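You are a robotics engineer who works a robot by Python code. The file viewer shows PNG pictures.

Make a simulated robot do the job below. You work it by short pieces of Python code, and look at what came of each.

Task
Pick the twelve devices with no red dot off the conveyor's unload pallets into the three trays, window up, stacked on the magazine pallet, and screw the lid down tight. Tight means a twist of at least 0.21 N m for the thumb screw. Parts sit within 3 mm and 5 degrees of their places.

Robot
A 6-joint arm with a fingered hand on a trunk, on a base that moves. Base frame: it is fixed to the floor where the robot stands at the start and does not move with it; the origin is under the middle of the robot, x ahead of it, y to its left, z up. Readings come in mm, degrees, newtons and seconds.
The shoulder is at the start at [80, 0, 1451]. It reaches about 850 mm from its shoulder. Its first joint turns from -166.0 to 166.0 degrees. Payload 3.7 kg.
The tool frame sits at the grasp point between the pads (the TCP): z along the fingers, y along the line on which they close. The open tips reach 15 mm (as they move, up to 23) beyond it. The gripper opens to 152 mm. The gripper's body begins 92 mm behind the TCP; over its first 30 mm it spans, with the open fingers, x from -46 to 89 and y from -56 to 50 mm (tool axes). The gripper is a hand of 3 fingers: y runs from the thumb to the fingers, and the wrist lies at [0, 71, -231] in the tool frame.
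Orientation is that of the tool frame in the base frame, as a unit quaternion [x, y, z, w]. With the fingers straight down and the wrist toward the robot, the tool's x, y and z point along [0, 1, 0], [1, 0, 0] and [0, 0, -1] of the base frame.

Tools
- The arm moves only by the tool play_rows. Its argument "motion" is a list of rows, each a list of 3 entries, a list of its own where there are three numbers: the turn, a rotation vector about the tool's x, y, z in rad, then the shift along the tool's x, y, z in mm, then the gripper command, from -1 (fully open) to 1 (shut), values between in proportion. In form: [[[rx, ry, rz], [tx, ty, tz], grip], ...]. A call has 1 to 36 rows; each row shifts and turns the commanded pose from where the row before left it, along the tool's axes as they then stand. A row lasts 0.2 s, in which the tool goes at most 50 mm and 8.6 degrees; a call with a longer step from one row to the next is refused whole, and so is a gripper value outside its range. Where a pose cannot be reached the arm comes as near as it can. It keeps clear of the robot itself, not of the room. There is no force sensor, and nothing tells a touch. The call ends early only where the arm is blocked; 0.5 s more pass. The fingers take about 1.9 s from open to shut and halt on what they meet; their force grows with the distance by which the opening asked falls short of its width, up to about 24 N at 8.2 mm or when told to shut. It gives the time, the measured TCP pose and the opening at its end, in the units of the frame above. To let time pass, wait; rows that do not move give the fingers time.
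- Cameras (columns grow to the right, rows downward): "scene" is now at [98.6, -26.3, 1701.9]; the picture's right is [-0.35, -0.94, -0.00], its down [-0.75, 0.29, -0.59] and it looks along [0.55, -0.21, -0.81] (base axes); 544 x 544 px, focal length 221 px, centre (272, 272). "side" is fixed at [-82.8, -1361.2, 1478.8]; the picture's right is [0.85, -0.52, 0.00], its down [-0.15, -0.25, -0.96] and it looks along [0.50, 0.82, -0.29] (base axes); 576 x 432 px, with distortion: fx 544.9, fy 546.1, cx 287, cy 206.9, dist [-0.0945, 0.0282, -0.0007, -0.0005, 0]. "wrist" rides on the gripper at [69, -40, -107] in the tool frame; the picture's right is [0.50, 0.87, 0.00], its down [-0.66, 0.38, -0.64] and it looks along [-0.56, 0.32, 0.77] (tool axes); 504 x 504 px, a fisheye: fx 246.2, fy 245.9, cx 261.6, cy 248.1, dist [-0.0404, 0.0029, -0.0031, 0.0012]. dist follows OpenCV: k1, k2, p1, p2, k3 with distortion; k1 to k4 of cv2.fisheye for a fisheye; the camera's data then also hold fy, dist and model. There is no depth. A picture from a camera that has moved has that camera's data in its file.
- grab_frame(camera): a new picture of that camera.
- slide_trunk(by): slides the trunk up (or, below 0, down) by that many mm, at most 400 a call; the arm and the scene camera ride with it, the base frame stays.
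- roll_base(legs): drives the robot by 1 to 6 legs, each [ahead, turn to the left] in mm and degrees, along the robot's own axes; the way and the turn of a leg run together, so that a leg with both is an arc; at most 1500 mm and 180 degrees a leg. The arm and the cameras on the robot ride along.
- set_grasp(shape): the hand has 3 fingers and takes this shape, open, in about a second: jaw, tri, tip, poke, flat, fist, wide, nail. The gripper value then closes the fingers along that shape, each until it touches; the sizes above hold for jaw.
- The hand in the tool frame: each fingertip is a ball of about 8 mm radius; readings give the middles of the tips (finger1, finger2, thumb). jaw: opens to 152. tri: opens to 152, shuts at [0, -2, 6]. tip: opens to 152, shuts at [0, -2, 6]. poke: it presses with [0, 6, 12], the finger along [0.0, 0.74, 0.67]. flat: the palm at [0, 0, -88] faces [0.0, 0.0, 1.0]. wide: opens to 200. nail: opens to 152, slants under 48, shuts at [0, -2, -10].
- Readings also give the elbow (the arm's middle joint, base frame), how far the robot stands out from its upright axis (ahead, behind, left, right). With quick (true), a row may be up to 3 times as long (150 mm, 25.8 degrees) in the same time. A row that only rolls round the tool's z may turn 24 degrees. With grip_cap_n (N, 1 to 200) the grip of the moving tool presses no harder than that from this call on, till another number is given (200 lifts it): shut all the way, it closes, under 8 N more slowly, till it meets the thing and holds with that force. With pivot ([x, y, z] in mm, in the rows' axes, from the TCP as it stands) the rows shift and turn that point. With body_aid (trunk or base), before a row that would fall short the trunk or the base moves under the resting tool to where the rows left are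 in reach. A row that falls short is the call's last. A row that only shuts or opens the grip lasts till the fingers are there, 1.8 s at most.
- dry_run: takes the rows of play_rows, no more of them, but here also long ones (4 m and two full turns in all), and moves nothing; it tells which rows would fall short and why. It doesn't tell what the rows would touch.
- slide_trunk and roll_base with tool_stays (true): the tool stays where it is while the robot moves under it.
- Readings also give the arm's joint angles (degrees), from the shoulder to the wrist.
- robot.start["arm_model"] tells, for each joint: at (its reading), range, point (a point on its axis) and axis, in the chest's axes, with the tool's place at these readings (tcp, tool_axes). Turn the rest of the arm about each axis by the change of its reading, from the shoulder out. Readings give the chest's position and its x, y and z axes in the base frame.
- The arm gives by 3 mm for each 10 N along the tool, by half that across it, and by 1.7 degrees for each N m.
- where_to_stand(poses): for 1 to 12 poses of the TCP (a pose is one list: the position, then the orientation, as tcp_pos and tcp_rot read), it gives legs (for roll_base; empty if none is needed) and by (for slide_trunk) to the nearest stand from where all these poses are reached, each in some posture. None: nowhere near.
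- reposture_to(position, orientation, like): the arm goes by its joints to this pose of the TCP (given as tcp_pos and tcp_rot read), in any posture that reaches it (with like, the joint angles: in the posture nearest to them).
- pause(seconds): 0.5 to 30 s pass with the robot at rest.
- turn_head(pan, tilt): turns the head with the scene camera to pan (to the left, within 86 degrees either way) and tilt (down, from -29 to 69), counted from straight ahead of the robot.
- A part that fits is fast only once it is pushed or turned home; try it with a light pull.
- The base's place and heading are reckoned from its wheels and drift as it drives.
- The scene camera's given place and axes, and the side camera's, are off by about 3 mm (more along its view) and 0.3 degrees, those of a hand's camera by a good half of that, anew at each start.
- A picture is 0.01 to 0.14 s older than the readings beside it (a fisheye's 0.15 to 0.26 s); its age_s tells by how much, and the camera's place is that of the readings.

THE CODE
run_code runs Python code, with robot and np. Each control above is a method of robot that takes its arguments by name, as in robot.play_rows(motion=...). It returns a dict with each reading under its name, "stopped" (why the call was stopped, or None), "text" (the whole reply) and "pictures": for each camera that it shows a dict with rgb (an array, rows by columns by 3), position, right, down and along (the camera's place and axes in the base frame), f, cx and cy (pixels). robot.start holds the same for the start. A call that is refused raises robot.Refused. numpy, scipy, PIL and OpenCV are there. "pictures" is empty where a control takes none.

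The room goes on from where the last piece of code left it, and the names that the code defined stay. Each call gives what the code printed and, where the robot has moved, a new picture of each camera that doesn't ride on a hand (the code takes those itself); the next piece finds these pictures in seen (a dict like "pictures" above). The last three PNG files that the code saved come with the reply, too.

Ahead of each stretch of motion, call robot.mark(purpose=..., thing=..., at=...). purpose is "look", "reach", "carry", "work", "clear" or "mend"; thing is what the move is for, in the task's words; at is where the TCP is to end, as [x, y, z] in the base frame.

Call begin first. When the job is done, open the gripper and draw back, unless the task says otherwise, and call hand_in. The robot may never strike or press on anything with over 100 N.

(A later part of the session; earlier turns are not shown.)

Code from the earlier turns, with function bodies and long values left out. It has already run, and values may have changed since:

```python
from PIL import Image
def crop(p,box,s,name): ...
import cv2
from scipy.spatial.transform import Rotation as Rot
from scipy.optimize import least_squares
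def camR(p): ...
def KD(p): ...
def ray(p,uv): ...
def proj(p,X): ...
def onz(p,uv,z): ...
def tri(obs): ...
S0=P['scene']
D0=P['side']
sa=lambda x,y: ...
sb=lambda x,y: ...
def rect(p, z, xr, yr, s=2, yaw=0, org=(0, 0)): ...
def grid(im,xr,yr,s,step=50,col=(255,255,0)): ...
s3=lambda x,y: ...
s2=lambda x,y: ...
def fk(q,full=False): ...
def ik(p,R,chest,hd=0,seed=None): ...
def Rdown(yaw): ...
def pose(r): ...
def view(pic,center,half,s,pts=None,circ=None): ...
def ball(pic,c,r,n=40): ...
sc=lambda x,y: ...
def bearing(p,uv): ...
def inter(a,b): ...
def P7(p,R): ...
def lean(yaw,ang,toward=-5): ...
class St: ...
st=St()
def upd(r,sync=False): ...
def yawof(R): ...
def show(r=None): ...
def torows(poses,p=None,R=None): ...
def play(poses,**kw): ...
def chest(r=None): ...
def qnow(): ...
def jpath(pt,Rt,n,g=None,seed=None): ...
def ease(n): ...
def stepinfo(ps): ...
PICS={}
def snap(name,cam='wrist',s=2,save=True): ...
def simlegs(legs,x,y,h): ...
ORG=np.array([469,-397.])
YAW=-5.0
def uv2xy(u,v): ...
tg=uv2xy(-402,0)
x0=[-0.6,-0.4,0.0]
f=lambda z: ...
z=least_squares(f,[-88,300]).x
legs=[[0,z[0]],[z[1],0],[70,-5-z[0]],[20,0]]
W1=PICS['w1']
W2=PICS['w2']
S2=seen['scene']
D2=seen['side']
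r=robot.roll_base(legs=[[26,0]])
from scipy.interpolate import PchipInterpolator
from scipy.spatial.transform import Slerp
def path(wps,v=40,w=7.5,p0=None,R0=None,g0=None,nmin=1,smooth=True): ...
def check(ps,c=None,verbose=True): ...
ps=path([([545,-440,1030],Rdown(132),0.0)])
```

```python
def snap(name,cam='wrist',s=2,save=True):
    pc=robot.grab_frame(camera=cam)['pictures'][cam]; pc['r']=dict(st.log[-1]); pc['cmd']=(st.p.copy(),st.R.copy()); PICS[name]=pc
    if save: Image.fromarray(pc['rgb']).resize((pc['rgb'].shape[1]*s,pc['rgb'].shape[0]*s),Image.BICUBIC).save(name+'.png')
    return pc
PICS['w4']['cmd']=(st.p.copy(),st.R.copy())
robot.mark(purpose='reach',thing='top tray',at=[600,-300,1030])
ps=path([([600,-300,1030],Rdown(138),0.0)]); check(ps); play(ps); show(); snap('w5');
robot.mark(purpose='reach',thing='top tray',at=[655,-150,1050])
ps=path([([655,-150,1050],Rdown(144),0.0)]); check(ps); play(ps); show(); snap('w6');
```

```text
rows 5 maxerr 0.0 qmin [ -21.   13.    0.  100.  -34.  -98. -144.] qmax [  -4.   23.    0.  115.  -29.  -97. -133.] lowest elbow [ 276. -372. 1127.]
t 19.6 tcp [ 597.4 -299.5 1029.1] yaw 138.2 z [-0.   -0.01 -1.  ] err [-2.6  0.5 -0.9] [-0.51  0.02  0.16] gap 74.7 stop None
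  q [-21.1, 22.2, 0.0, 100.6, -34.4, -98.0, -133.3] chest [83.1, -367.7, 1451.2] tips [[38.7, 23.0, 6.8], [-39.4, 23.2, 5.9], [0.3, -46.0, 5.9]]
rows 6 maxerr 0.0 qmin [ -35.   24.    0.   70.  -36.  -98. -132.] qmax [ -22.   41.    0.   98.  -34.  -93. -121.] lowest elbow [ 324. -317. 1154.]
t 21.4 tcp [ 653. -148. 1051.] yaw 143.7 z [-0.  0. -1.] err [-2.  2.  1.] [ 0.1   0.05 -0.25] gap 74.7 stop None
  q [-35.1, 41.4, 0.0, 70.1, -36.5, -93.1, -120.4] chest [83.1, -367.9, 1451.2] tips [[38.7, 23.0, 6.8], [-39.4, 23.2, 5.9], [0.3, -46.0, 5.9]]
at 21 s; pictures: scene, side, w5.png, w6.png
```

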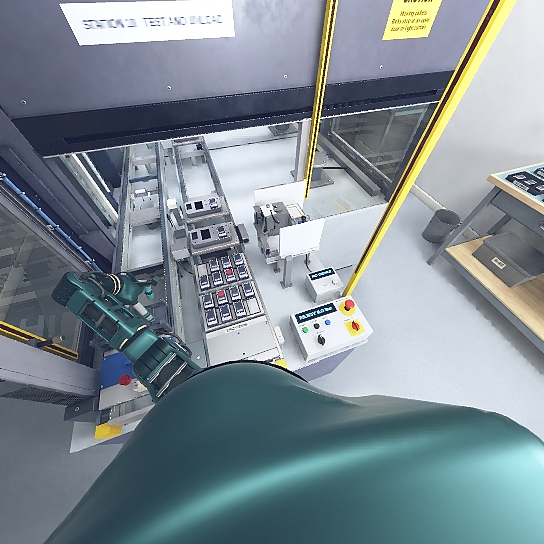

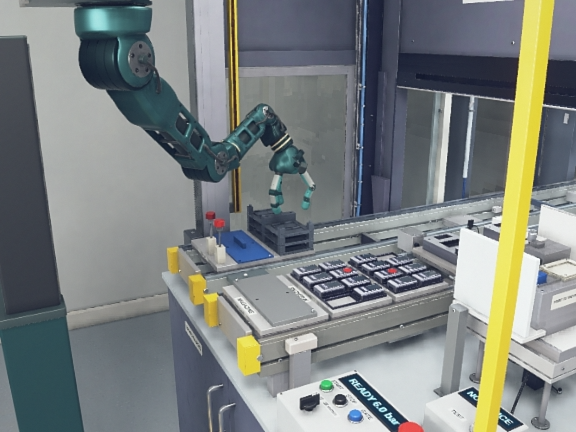

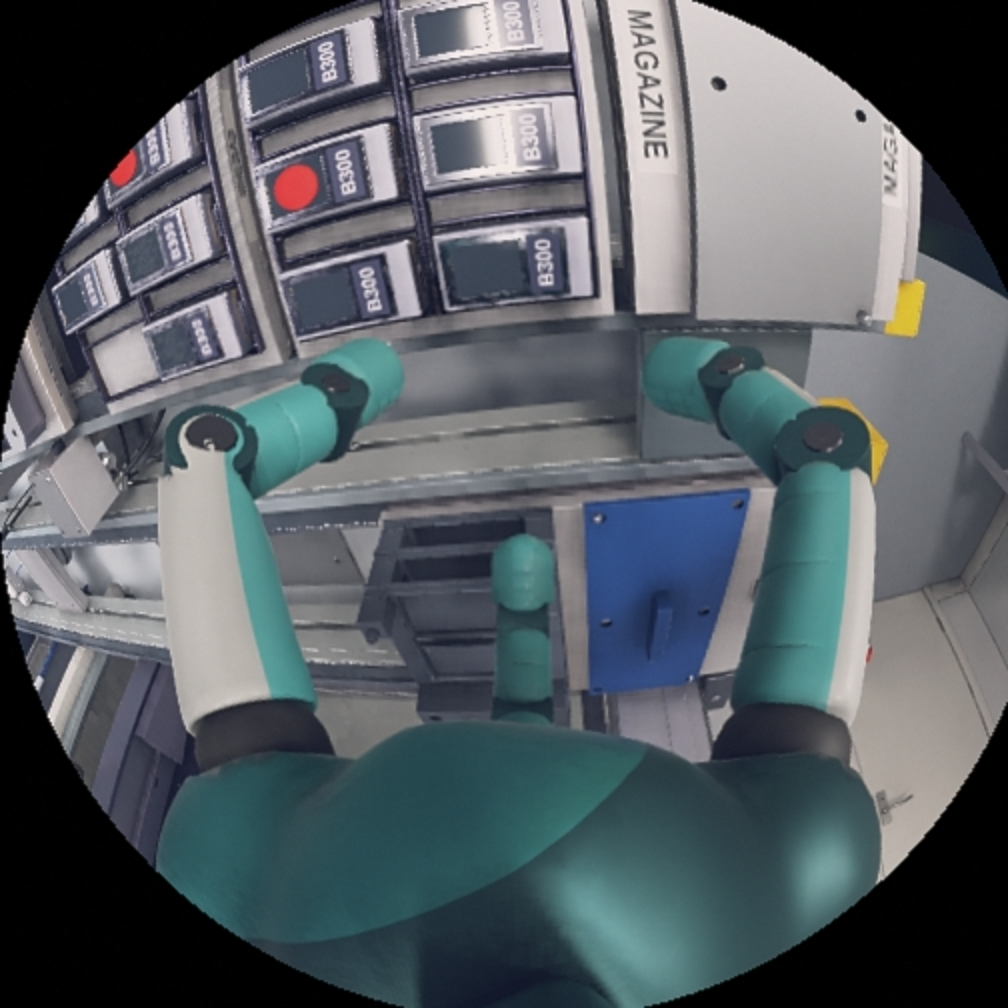

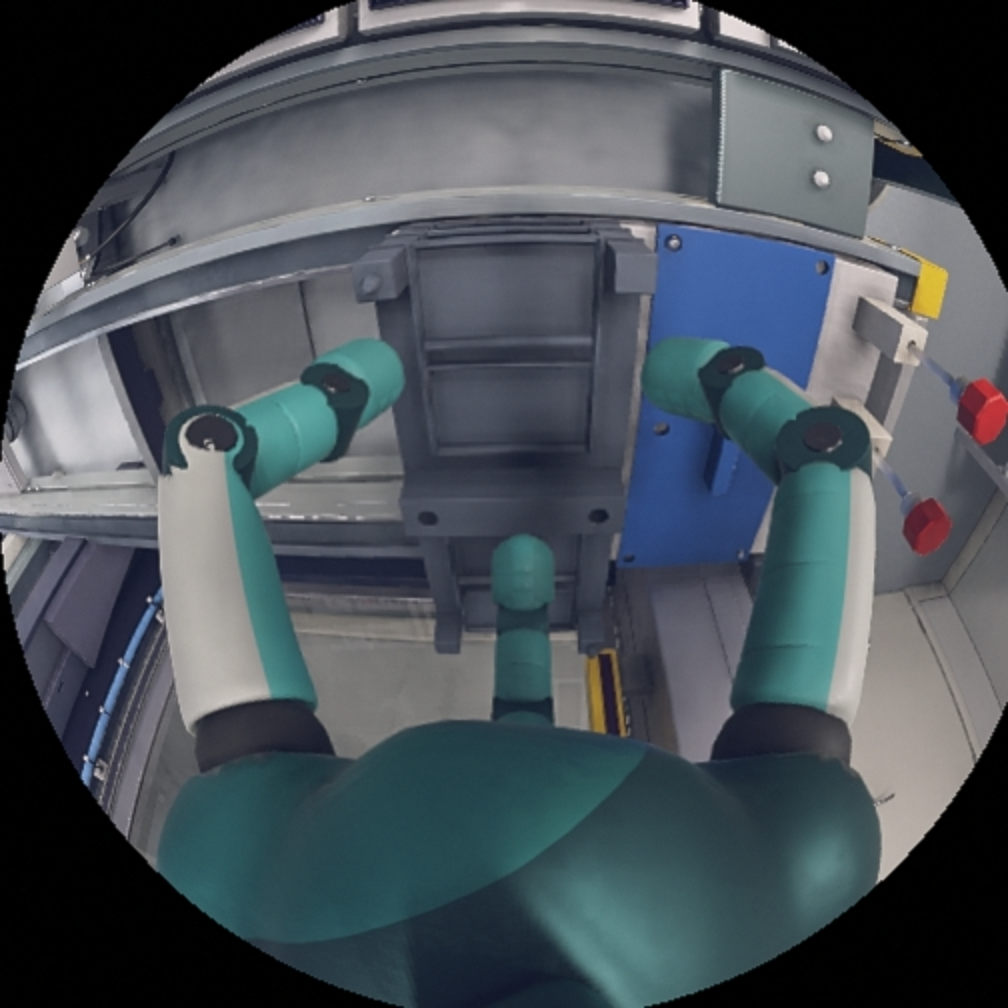

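```python
S6=seen['scene'];D6=seen['side']
def zoom(pc,box,s,name=None,gain=None,ticks=10):
    im=np.array(Image.fromarray(pc['rgb']).crop(box).resize(((box[2]-box[0])*s,(box[3]-box[1])*s),Image.BICUBIC))
    if gain: im=np.clip((im.astype(float)-gain[0])*255/(gain[1]-gain[0]),0,255).astype(np.uint8)
    if name: Image.fromarray(im).save(name)
    return im
zoom(PICS['w6'],(165,100,345,340),5,'a.png',(30,150))
zoom(PICS['w5'],(110,0,320,190),6,'b.png')
zoom(PICS['w4'],(90,50,320,250),6,'c.png');
```

```text
at 21 s; pictures: a.png, b.png, c.png
```

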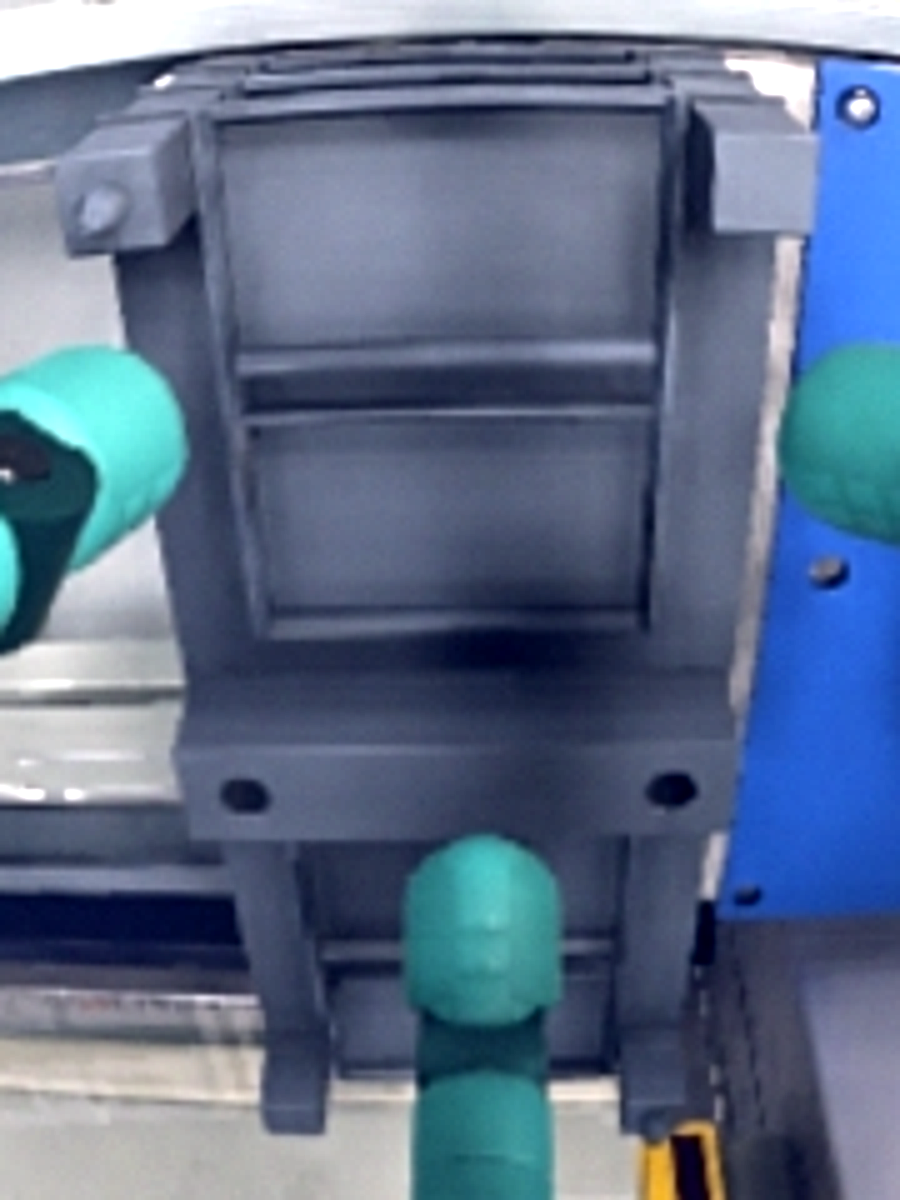

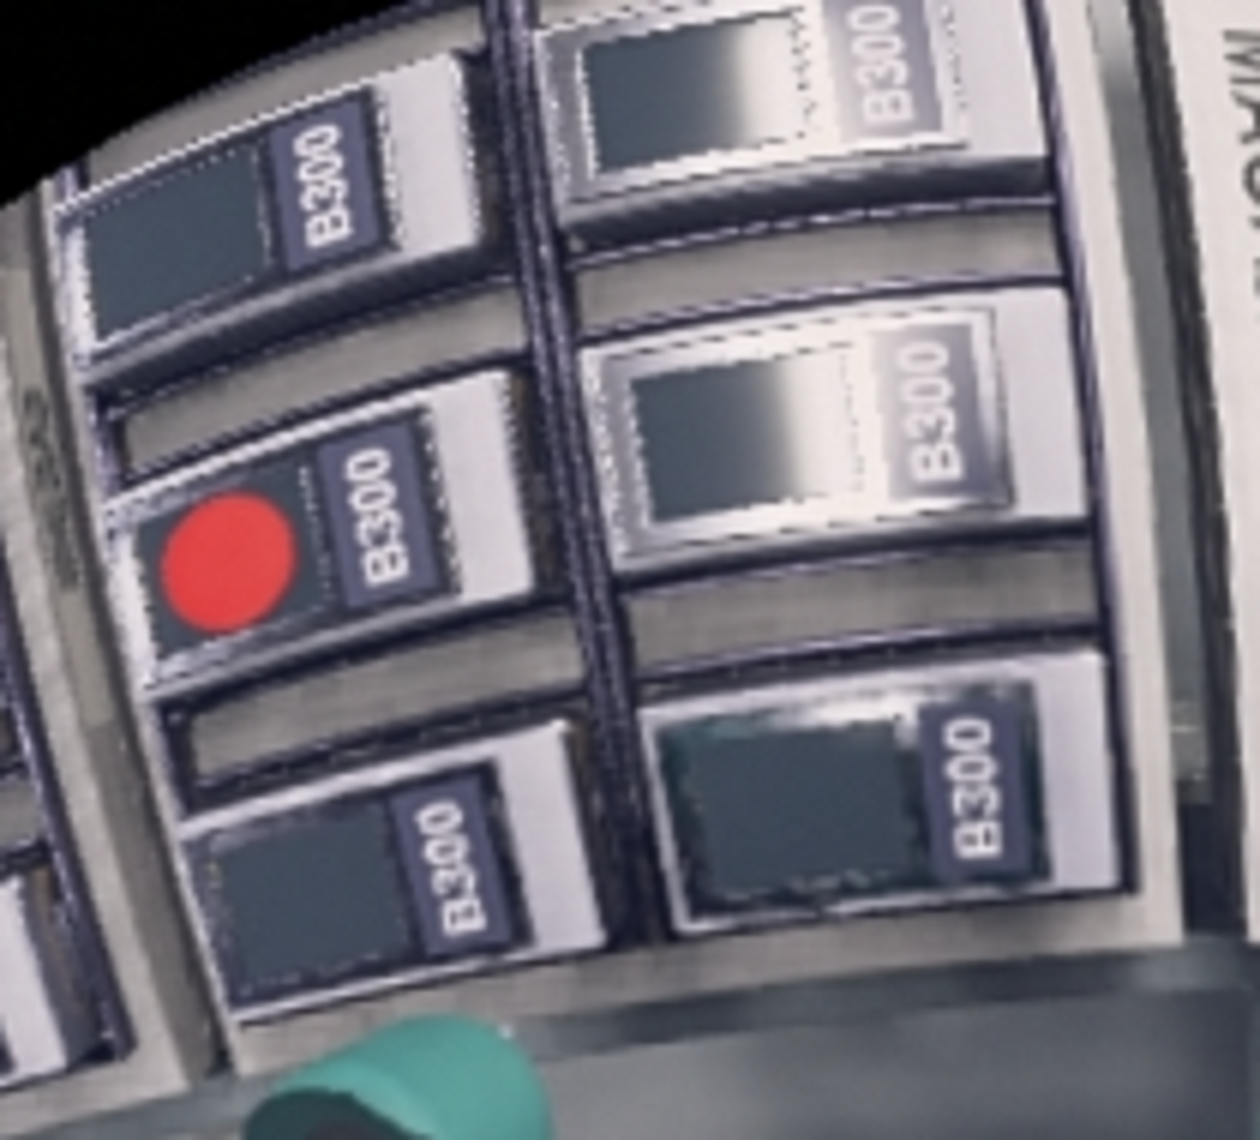

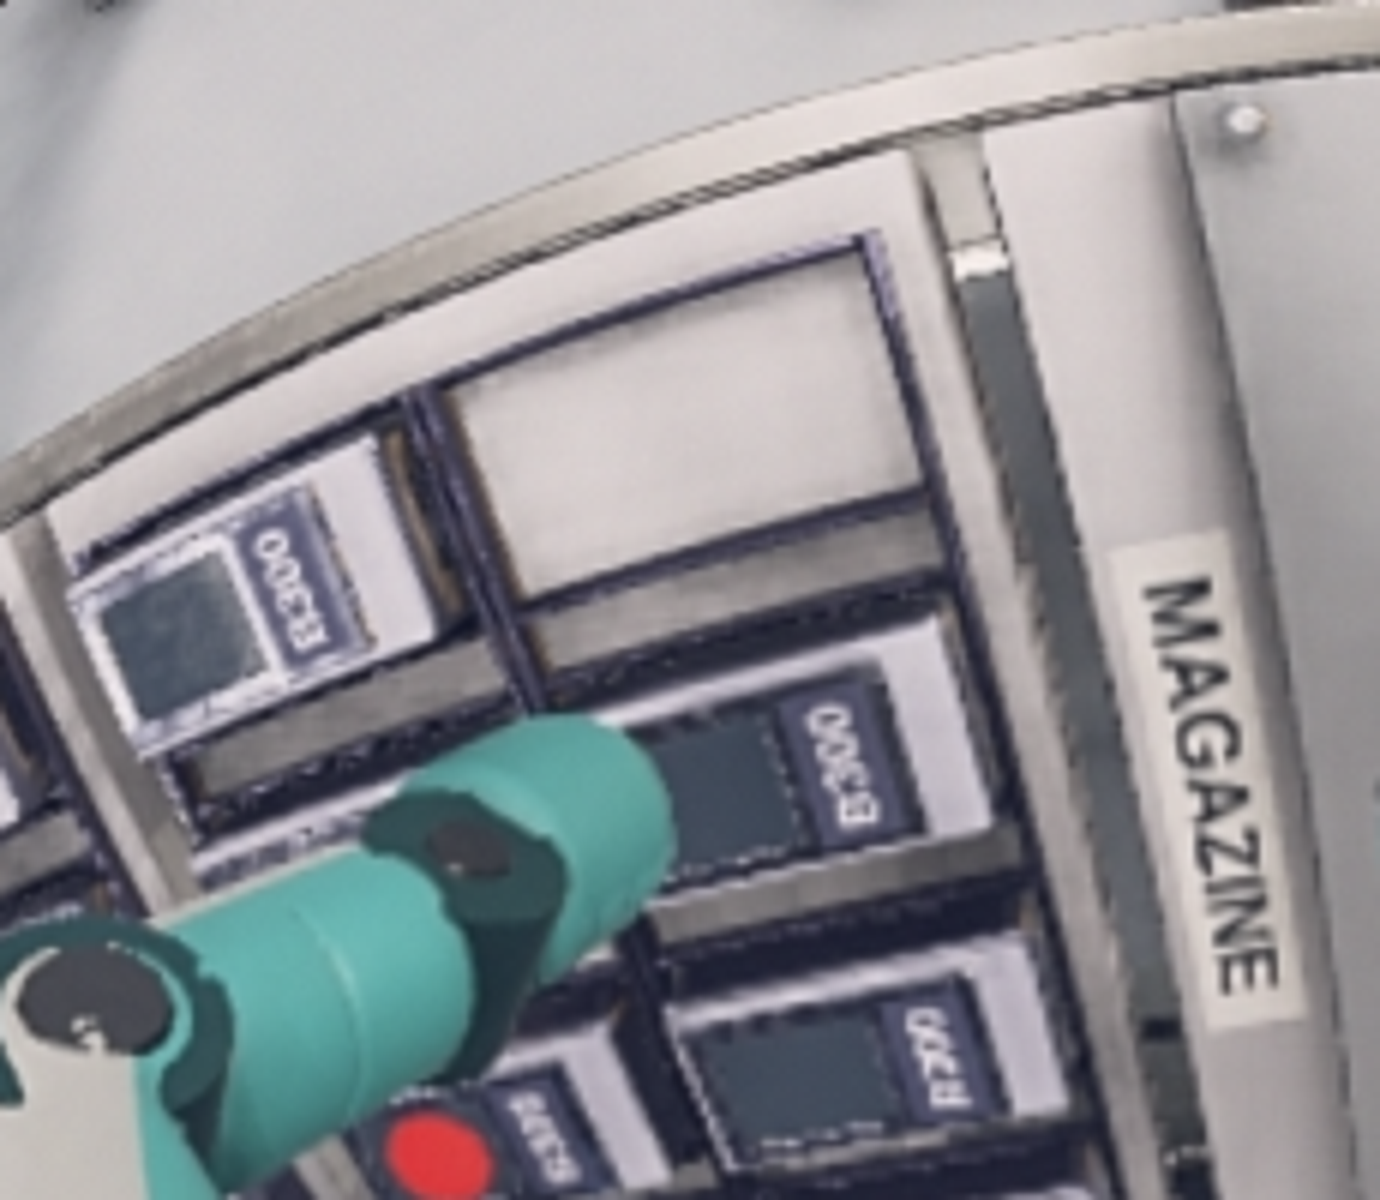

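```python
PICS['S6']=S6;PICS['D6']=D6
def blob(pc,uv,rad,mode='dark'):
    im=pc['rgb'].astype(float); g=im.mean(2) if mode in('dark','bright') else (im[...,0]-.5*(im[...,1]+im[...,2]) if mode=='red' else -(im[...,2]-im[...,0]))
    if mode=='dark': g=-g
    c=np.array(uv,float); Y,X=np.mgrid[:g.shape[0],:g.shape[1]]
    for _ in range(5):
        d=np.hypot(X-c[0],Y-c[1]); bg=np.median(g[(d>rad)&(d<rad+1.5)]); m=d<=rad; v=g[m]-bg; pk=np.percentile(v,97)
        wt=np.clip((v/pk-.25)/.5,0,1); c=np.array([(X[m]*wt).sum(),(Y[m]*wt).sum()])/wt.sum()
    return c
def sheet(obs,name,half=10,s=8,cols=8):
    tiles=[]
    for k,pn,uv in obs:
        pc=PICS[pn]; M=np.array([[s,0,half*s-s*uv[0]],[0,s,half*s-s*uv[1]]],float); t=cv2.warpAffine(pc['rgb'],M,(2*half*s,2*half*s),flags=cv2.INTER_CUBIC)
        t=np.clip((t.astype(float)-t.min())*255/max(1,(int(t.max())-int(t.min()))),0,255).astype(np.uint8)
        cv2.drawMarker(t,(half*s,half*s),(0,255,0),cv2.MARKER_CROSS,10,1); cv2.putText(t,f'{k} {pn}',(2,12),0,.45,(255,255,0),1); tiles.append(t)
    while len(tiles)%cols: tiles.append(tiles[0]*0)
    Image.fromarray(np.vstack([np.hstack(tiles[i:i+cols]) for i in range(0,len(tiles),cols)])).save(name)
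OBS=[]
def add(k,pn,uv,rad=None,mode='dark'):
    uv=np.array(uv,float)
    if rad: uv=blob(PICS[pn],uv,rad,mode)
    OBS[:]=[o for o in OBS if not(o[0]==k and o[1]==pn)]; OBS.append((k,pn,uv))
add('HN','w4',s2(788,346),6);add('HN','w5',s2(861,116),6);add('HF','w5',s2(719,84),6)
add('B1','w4',s2(694,541),6,'bright');add('B2','w4',s2(694,568),6,'bright');add('B1','w6',s2(824,133),7,'bright');add('B2','w6',s2(821,179),7,'bright')
add('R1','w4',s2(326,486),13,'red');add('R1','w5',s2(296,187),16,'red')
add('LFR','w4',s2(585,645));add('LFR','w5',s2(600,518));add('LFR','w6',s2(673,242))
add('LNR','w5',s2(738,504),4,'nb');add('LNR','w6',s2(821,267),5,'nb')
add('LF','w5',s2(606,622),4,'nb');add('LF','w6',s2(661,428),6,'nb');add('LN','w5',s2(704,610),4,'nb')
add('TF','w6',s2(428,517),8);add('TN','w6',s2(598,515),8)
W3=PICS['w3']
for k,X,rad,mode in [('HF',[493,-411.5,931],4,'dark'),('R1',[668.6,-403,943],9,'red'),('R2',[756.3,-464.6,943],8,'red')]:
    add(k,'w3',proj(W3,X)[0],rad,mode); add(k,'S6',proj(S6,X+np.array([2,0,0]))[0],rad/2.2+.5,mode)
add('HN','S6',proj(S6,[420,-403,931])[0],2.5)
add('HN','D6',sb(348,477),3);add('HF','D6',sb(470,450),3);add('R1','D6',sb(710,358),7,'red');add('R2','D6',sb(889,362),7,'red')
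sheet(OBS,'a.png')
zoom(W3,(120,130,400,370),4,'b.png'); zoom(PICS['w5'],(170,150,450,370),4,'c.png');
```

```text
at 21 s; pictures: a.png, b.png, c.png
```

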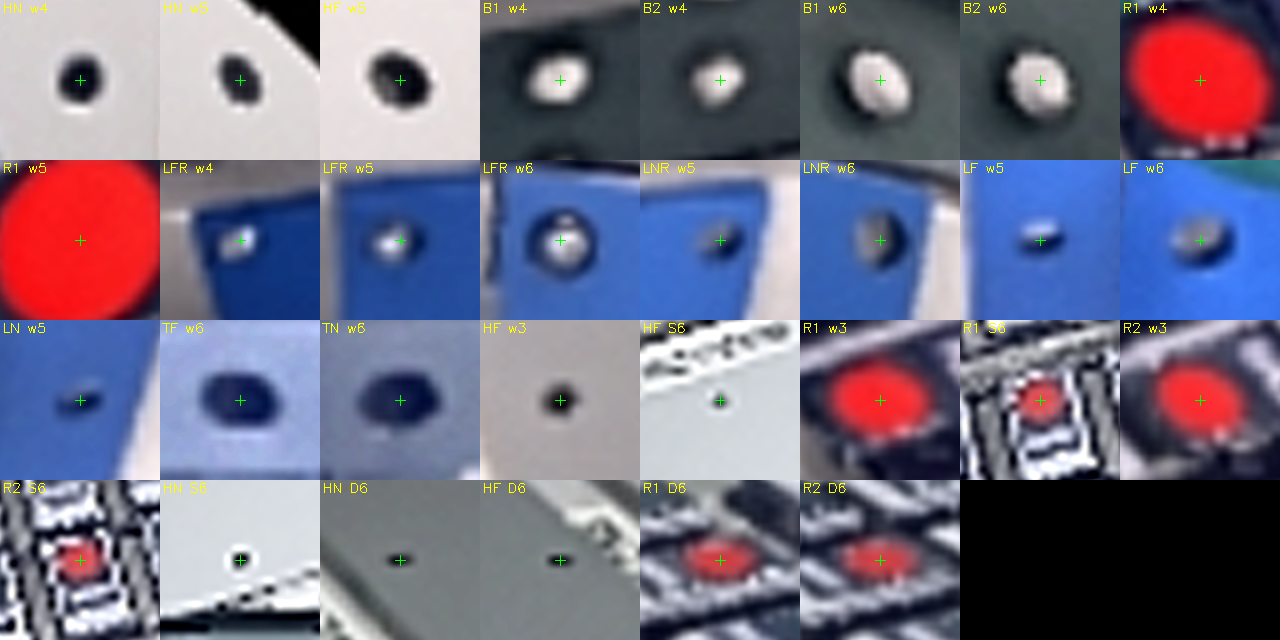

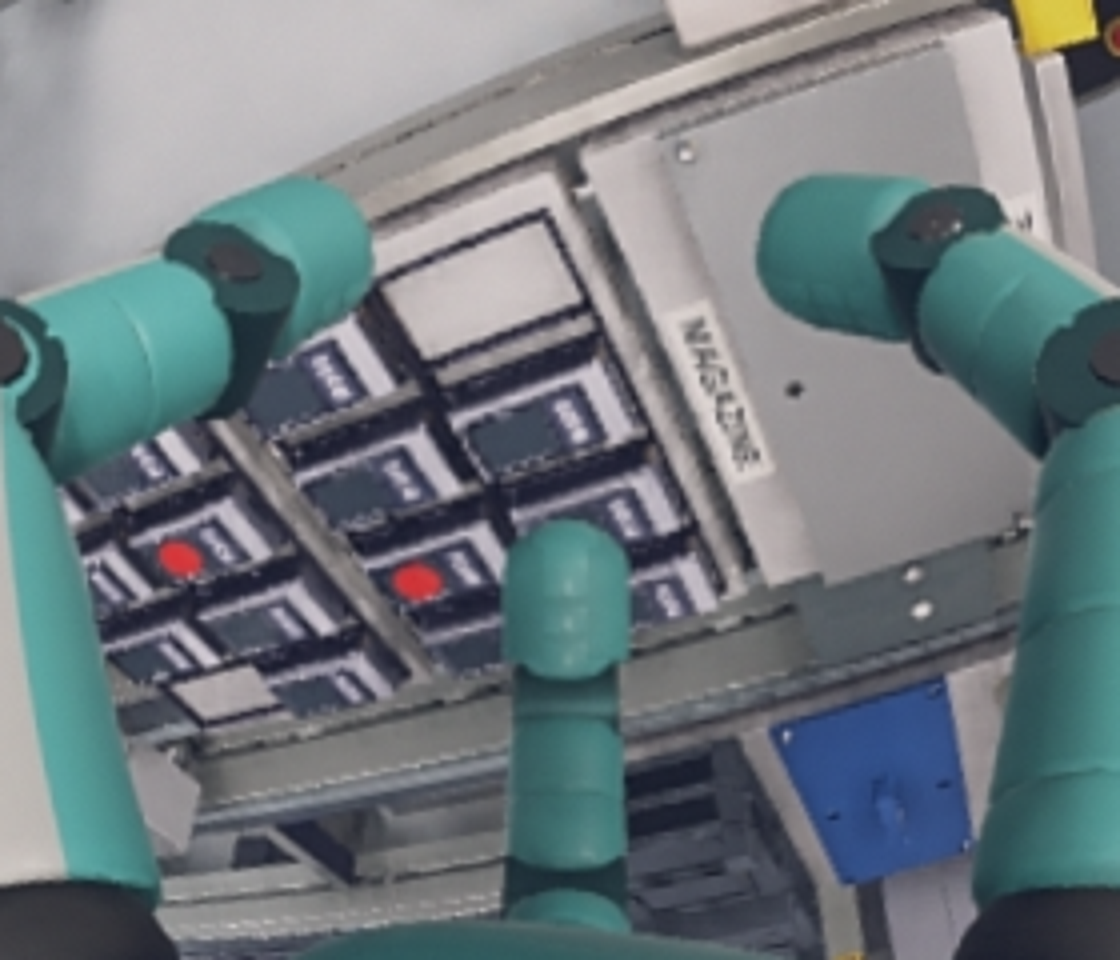

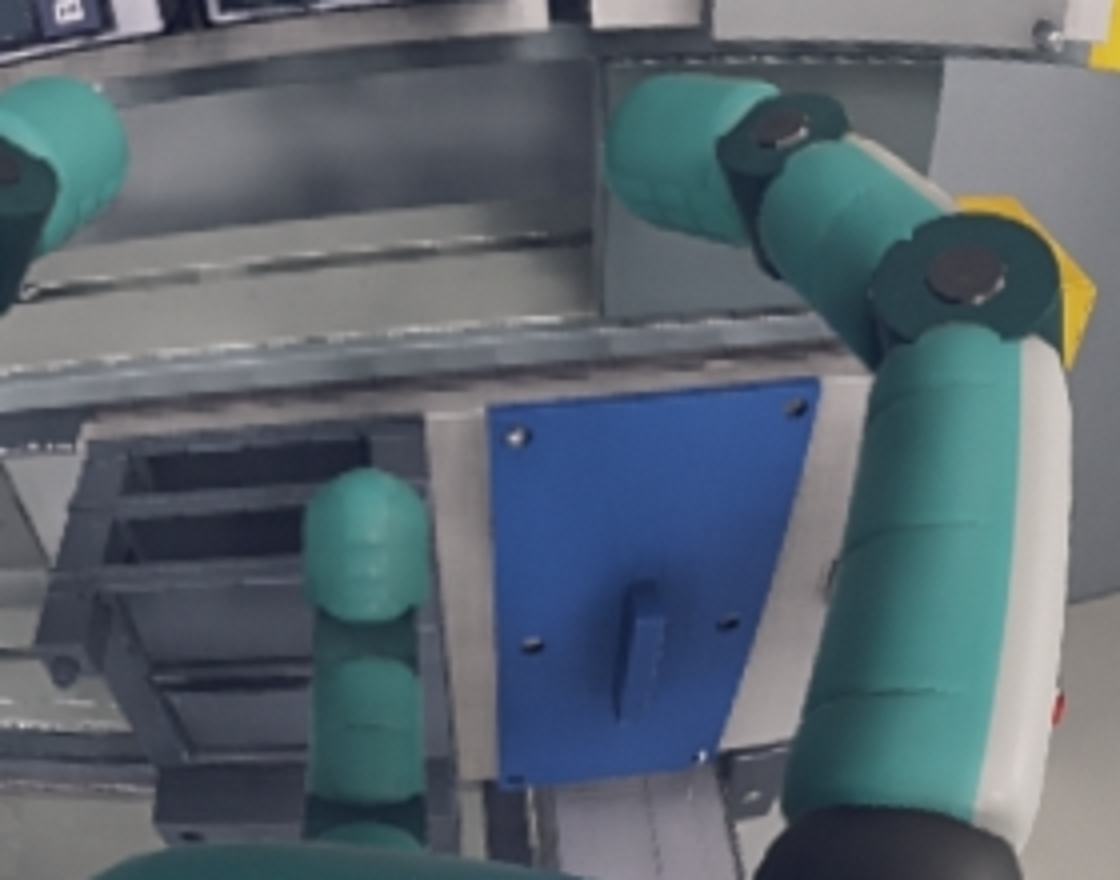

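```python
for n in ['w1','w3','w4','w5','w6']:
    pc=PICS[n];p,R=pose(pc['r']); print(n,R.T@(pc['position']-p),(camR(pc)@R).round(4).ravel())
MP=np.mean([pose(PICS[n]['r'])[1].T@(PICS[n]['position']-pose(PICS[n]['r'])[0]) for n in ['w1','w3','w4','w5','w6']],0)
MR=Rot.from_matrix([camR(PICS[n])@pose(PICS[n]['r'])[1] for n in ['w1','w3','w4','w5','w6']]).mean().as_matrix()
z3=lambda x,y:(120+x/4-.375,130+y/4-.375); z5=lambda x,y:(170+x/4-.375,150+y/4-.375)
add('B1','w3',z3(912,573),3,'bright');add('B2','w3',z3(922,609),3,'bright')
add('LF','w3',z3(833,817));add('LN','w3',z3(943,785));add('TF','w5',z5(190,837))
add('LF','w4',s2(608,699));add('LN','w4',s2(680,687));add('LNR','w4',s2(690,627))
add('R2','w5',s2(123,169))
OBS[:]=[o for o in OBS if not(o[0]=='R2' and o[1]=='w5')]
add('TF','D6',(190+905/9-.45,195+160/9-.45)); OBS.pop()
zoom(S6,(85,290,195,410),9,'a.png'); zoom(D6,(190,195,330,285),9,'b.png',(20,200));
def withpose(pc,pos,Rc): q=dict(pc); q['position']=pos; q['right'],q['down'],q['along']=Rc; return q
def wristcam(pc,p,R,m): return withpose(pc,p+R@(MP+m[:3]),MR@Rot.from_rotvec(np.radians(m[3:6])).as_matrix().T@R.T)
BA=St(); BA.m=np.zeros(6); BA.X={}; BA.cam={}; BA.zprior={}; BA.extra=None
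def bundle(verbose=True,sp=.6,sr=.13):
    pn=sorted({o[1] for o in OBS}); cnt={}
    for o in OBS: cnt[o[0]]=cnt.get(o[0],0)+1
    kn=sorted(k for k in cnt if cnt[k]>1 or k in BA.zprior); obs=[o for o in OBS if o[0] in kn]
    X0=[]
    for k in kn:
        oo=[(PICS[o[1]],o[2]) for o in obs if o[0]==k]
        X0.append(BA.X[k] if k in BA.X else (tri(oo)[0] if len(oo)>1 else onz(*oo[0],BA.zprior[k][0])[0]))
    grp={n:([kn.index(o[0]) for o in obs if o[1]==n],np.array([o[2] for o in obs if o[1]==n]).reshape(-1,2)) for n in pn}
    def cams(x):
        out={}
        for i,n in enumerate(pn):
            d=x[6+6*i:12+6*i]; pc=PICS[n]; dR=Rot.from_rotvec(np.radians(d[3:])).as_matrix()
            if pc.get('model')=='fisheye':
                p,R=pose(pc['r']); out[n]=wristcam(pc,p+d[:3],dR@R,x[:6]); out[n]['tool']=(p+d[:3],dR@R)
            else: out[n]=withpose(pc,pc['position']+d[:3],camR(pc)@dR.T)
        return out
    def f(x,rep=False):
        C=cams(x); X=x[6+6*len(pn):].reshape(-1,3); res=[x[:3]/1.7,x[3:6]/.2]
        for i,n in enumerate(pn):
            d=x[6+6*i:12+6*i]; m=PICS[n].get('model')
            sg=[sp]*3+[sr]*3 if m=='fisheye' else ([40,40,3,.3,.3,2] if m=='radial' else [3,3,4,.3,.3,.3])
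            res.append(d/np.array(sg)); idx,uv=grp[n]
            if len(idx):
                e=proj(C[n],X[idx])-uv; res.append(e.ravel()/.3)
                if rep: print(n,d.round(2),'rms %.2f'%np.sqrt((e**2).mean()),[(kn[j],e[a].round(1).tolist()) for a,j in enumerate(idx) if np.abs(e[a]).max()>.6])
        for k,(z,s) in BA.zprior.items():
            if k in kn: res.append([(X[kn.index(k),2]-z)/s])
        if BA.extra: res.append(BA.extra(dict(zip(kn,X))))
        return np.concatenate(res)
    r=least_squares(f,np.r_[BA.m,np.zeros(6*len(pn)),np.ravel(X0)],loss='soft_l1',f_scale=2,x_scale='jac')
    BA.m=r.x[:6]; BA.cam=cams(r.x); BA.X=dict(zip(kn,r.x[6+6*len(pn):].reshape(-1,3)))
    sd=np.sqrt(np.diag(np.linalg.pinv(r.jac.T@r.jac))); print('mount',BA.m,'sd',sd[:6])
    if verbose:
        f(r.x,True)
        for i,k in enumerate(kn): print(k,BA.X[k],sd[6+6*len(pn)+3*i:][:3])
bundle()
```

```text
w1 [  69.66  -37.96 -107.8 ] [ 0.5   0.87  0.   -0.66  0.38 -0.64 -0.56  0.32  0.77]
w3 [  68.74  -38.54 -108.32] [ 0.5   0.87  0.   -0.66  0.38 -0.64 -0.56  0.32  0.77]
w4 [  68.64  -40.2  -108.35] [ 0.5   0.87 -0.   -0.66  0.38 -0.64 -0.56  0.32  0.77]
w5 [  69.53  -39.52 -107.7 ] [ 0.5   0.87  0.   -0.66  0.38 -0.64 -0.56  0.32  0.77]
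w6 [  68.83  -39.57 -107.13] [ 0.5   0.87  0.   -0.66  0.38 -0.64 -0.56  0.32  0.77]
mount [-0.1  -0.28  0.05  0.02 -0.09 -0.01] sd [1.56 1.62 1.63 0.17 0.15 0.13]
D6 [-21.29  -4.85   0.11   0.03   0.05  -0.58] rms 0.09 []
S6 [-1.68  0.12 -0.23  0.01  0.19  0.04] rms 0.07 []
w3 [-0.1   0.16 -0.04 -0.1   0.07  0.04] rms 0.20 []
w4 [ 0.25  0.14  0.26  0.22 -0.03 -0.37] rms 0.47 [('LF', [-1.7, 0.2]), ('LNR', [0.7, 0.1])]
w5 [-0.11 -0.6  -0.2  -0.12  0.    0.19] rms 0.22 []
w6 [ 0.03  0.25 -0.02  0.08 -0.04  0.03] rms 0.20 []
B1 [ 478.64 -253.7   906.39] [1.75 1.72 2.09]
B2 [ 480.94 -224.64  906.17] [1.76 1.72 2.11]
HF [ 493.24 -408.12  928.32] [1.74 1.65 1.95]
HN [ 417.36 -401.21  928.17] [1.69 1.61 2.06]
LF [581.26 -71.85 923.07] [1.87 2.07 2.45]
LFR [ 577.18 -181.67  924.55] [1.82 1.73 2.15]
LN [506.08 -68.85 925.55] [1.86 3.26 2.81]
LNR [ 490.04 -173.31  924.11] [1.79 1.73 2.18]
R1 [ 673.8  -397.02  937.55] [2.04 1.78 1.98]
R2 [ 763.87 -460.11  937.55] [2.83 2.14 2.6 ]
TF [703.55 -83.84 997.75] [2.03 2.47 2.54]
at 21 s; pictures: a.png, b.png
```

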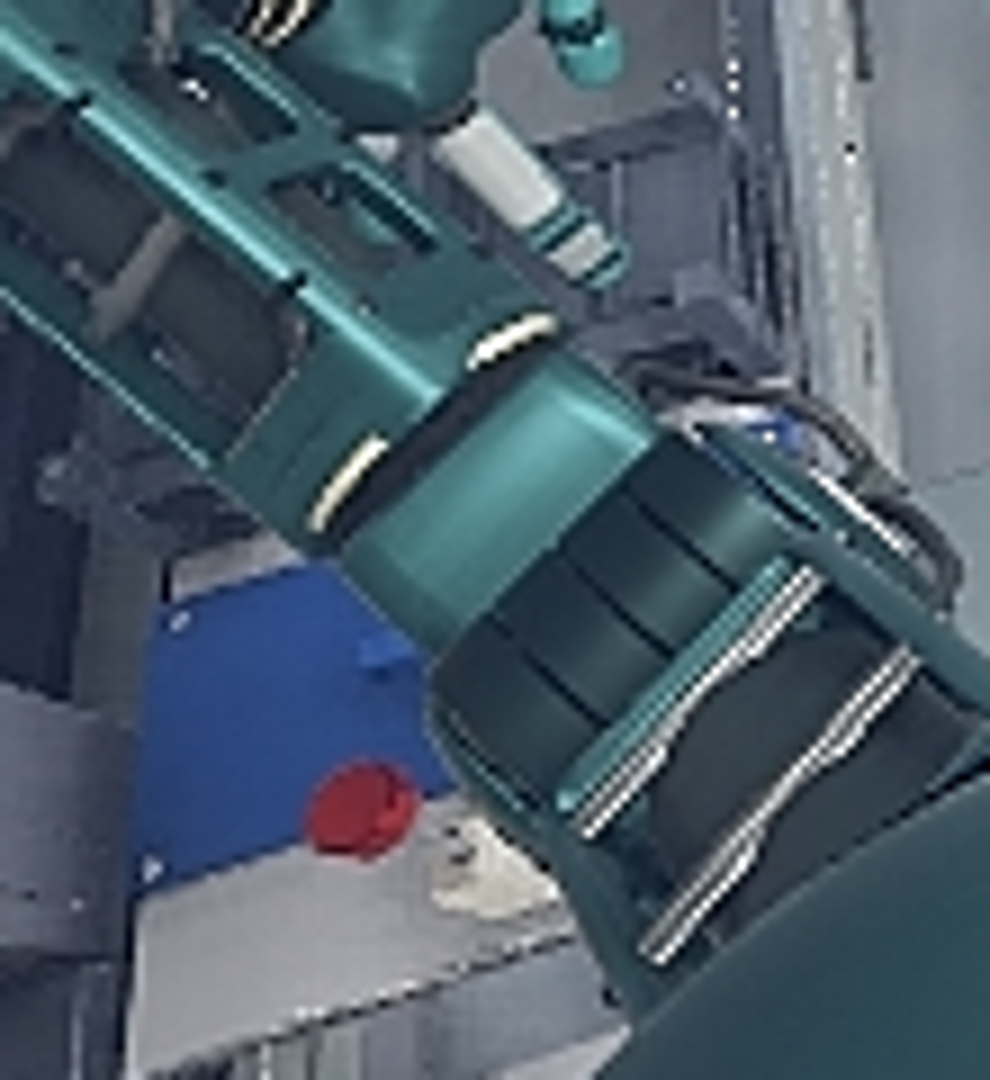

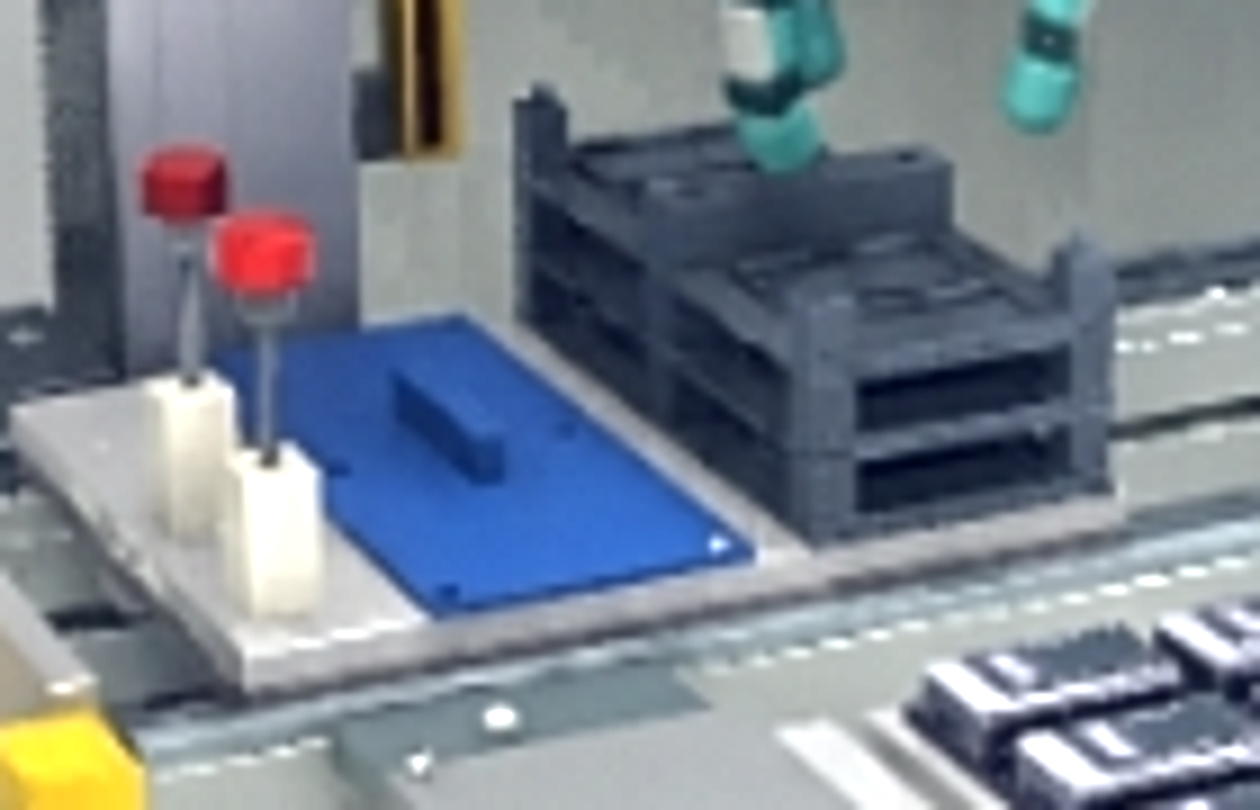

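```python
np.set_printoptions(precision=3)
for n in ['w4','w5','w6']:
    pc=PICS[n];p,R=pc['cmd']; print(n,'cmd',R.T@(pc['position']-p),np.degrees(Rot.from_matrix(MR.T@camR(pc)@R).as_rotvec()))
for n in ['w1','w3','w4','w5','w6']:
    pc=PICS[n];p,R=pose(pc['r']); print(n,'meas',R.T@(pc['position']-p),np.degrees(Rot.from_matrix(MR.T@camR(pc)@R).as_rotvec()))
np.set_printoptions(precision=2)
add('TF','D6',(190+905/9-.45,195+157/9-.45))
add('B1','D6',(190+420/9-.45,195+762/9-.45));add('B2','D6',(190+500/9-.45,195+716/9-.45))
add('LF','D6',(190+566/9-.45,195+429/9-.45));add('LN','D6',(190+338/9-.45,195+470/9-.45));add('LNR','D6',(190+447/9-.45,195+591/9-.45))
OBS[:]=[o for o in OBS if not(o[1]=='w4' and o[0] in('LF','LN','LNR'))]
BA.zprior['TN']=(997.5,.5)
bundle()
ORG=(BA.X['HF']+BA.X['HN'])[:2]/2; d=BA.X['HF']-BA.X['HN']; YAW=np.degrees(np.arctan2(d[1],d[0])); print(ORG,YAW,np.linalg.norm(d))
def top(pc,z,ur,vr,s=4,step=10,gain=None,col=(255,255,0)):
    im=rect(pc,z,ur,vr,s,YAW,ORG)
    if gain: im=np.clip((im.astype(float)-gain[0])*255/(gain[1]-gain[0]),0,255).astype(np.uint8)
    im=im.copy()
    for x in np.arange(np.ceil(ur[0]/step)*step,ur[1],step):
        r=int(round((ur[1]-x)*s)); cv2.line(im,(0,r),(8,r),col,1)
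        if x%(2*step)==0: cv2.putText(im,str(int(x)),(10,r+4),0,.4,col,1)
    for y in np.arange(np.ceil(vr[0]/step)*step,vr[1],step):
        c=int(round((vr[1]-y)*s)); cv2.line(im,(c,0),(c,8),col,1)
        if y%(2*step)==0: cv2.putText(im,str(int(y)),(c-12,20),0,.4,col,1)
    return im
def sv(im,n): Image.fromarray(im).save(n)
sv(top(BA.cam['w5'],937.3,(-80,320),(-60,140),3),'a.png')
sv(top(BA.cam['w4'],937.3,(-80,320),(-140,140),3),'b.png')
sv(top(BA.cam['w6'],977,(100,260),(200,480),4,gain=(30,170)),'c.png')
```

```text
w4 cmd [  69.722  -39.624 -109.2  ] [-0.12  -0.239  0.198]
w5 cmd [  70.047  -36.831 -107.5  ] [-0.285 -0.336  0.2  ]
w6 cmd [  68.665  -36.662 -108.   ] [ 0.069  0.035 -0.29 ]
w1 meas [  69.664  -37.961 -107.8  ] [-0.011  0.008 -0.05 ]
w3 meas [  68.739  -38.539 -108.323] [-0.05  -0.002  0.043]
w4 meas [  68.637  -40.198 -108.353] [ 0.053 -0.05  -0.   ]
w5 meas [  69.534  -39.521 -107.699] [0.04  0.06  0.042]
w6 meas [  68.834  -39.571 -107.133] [-0.033 -0.017 -0.035]
mount [-0.12 -0.37 -0.15  0.02 -0.09 -0.  ] sd [1.56 1.63 1.59 0.16 0.14 0.13]
D6 [-15.58 -10.57  -0.58   0.13   0.07  -0.24] rms 2.97 [('B1', [13.3, -0.4])]
S6 [-1.63  0.05 -0.16  0.    0.18  0.03] rms 0.07 []
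w3 [-0.18  0.09  0.   -0.1   0.03  0.08] rms 0.25 []
w4 [ 0.38  0.32  0.31  0.11 -0.02 -0.21] rms 0.21 []
w5 [-0.1  -0.92 -0.07 -0.05  0.01  0.18] rms 0.23 [('LFR', [-0.3, -0.7])]
w6 [-0.01  0.35 -0.21  0.07 -0.03 -0.06] rms 0.16 []
B1 [ 477.88 -253.15  905.42] [1.73 1.73 2.02]
B2 [ 480.62 -224.34  905.95] [1.73 1.71 2.04]
HF [ 493.34 -408.33  928.71] [1.72 1.64 1.88]
HN [ 417.45 -401.51  928.41] [1.68 1.59 1.93]
LF [581.98 -73.04 924.68] [1.85 1.97 2.3 ]
LFR [ 577.03 -181.37  924.2 ] [1.8  1.72 2.14]
LN [505.85 -67.02 924.79] [1.8  2.33 2.36]
LNR [ 489.8  -173.    924.28] [1.75 1.71 2.1 ]
R1 [ 673.49 -397.2   938.38] [2.01 1.76 1.95]
R2 [ 763.23 -460.47  938.7 ] [2.71 2.13 2.47]
TF [703.51 -84.42 998.35] [2.   2.32 2.38]
TN [627.17 -76.72 997.5 ] [1.86 2.45 0.5 ]
[ 455.39 -404.92] -5.13547163470022 76.19825775032177
at 21 s; pictures: a.png, b.png, c.png
```

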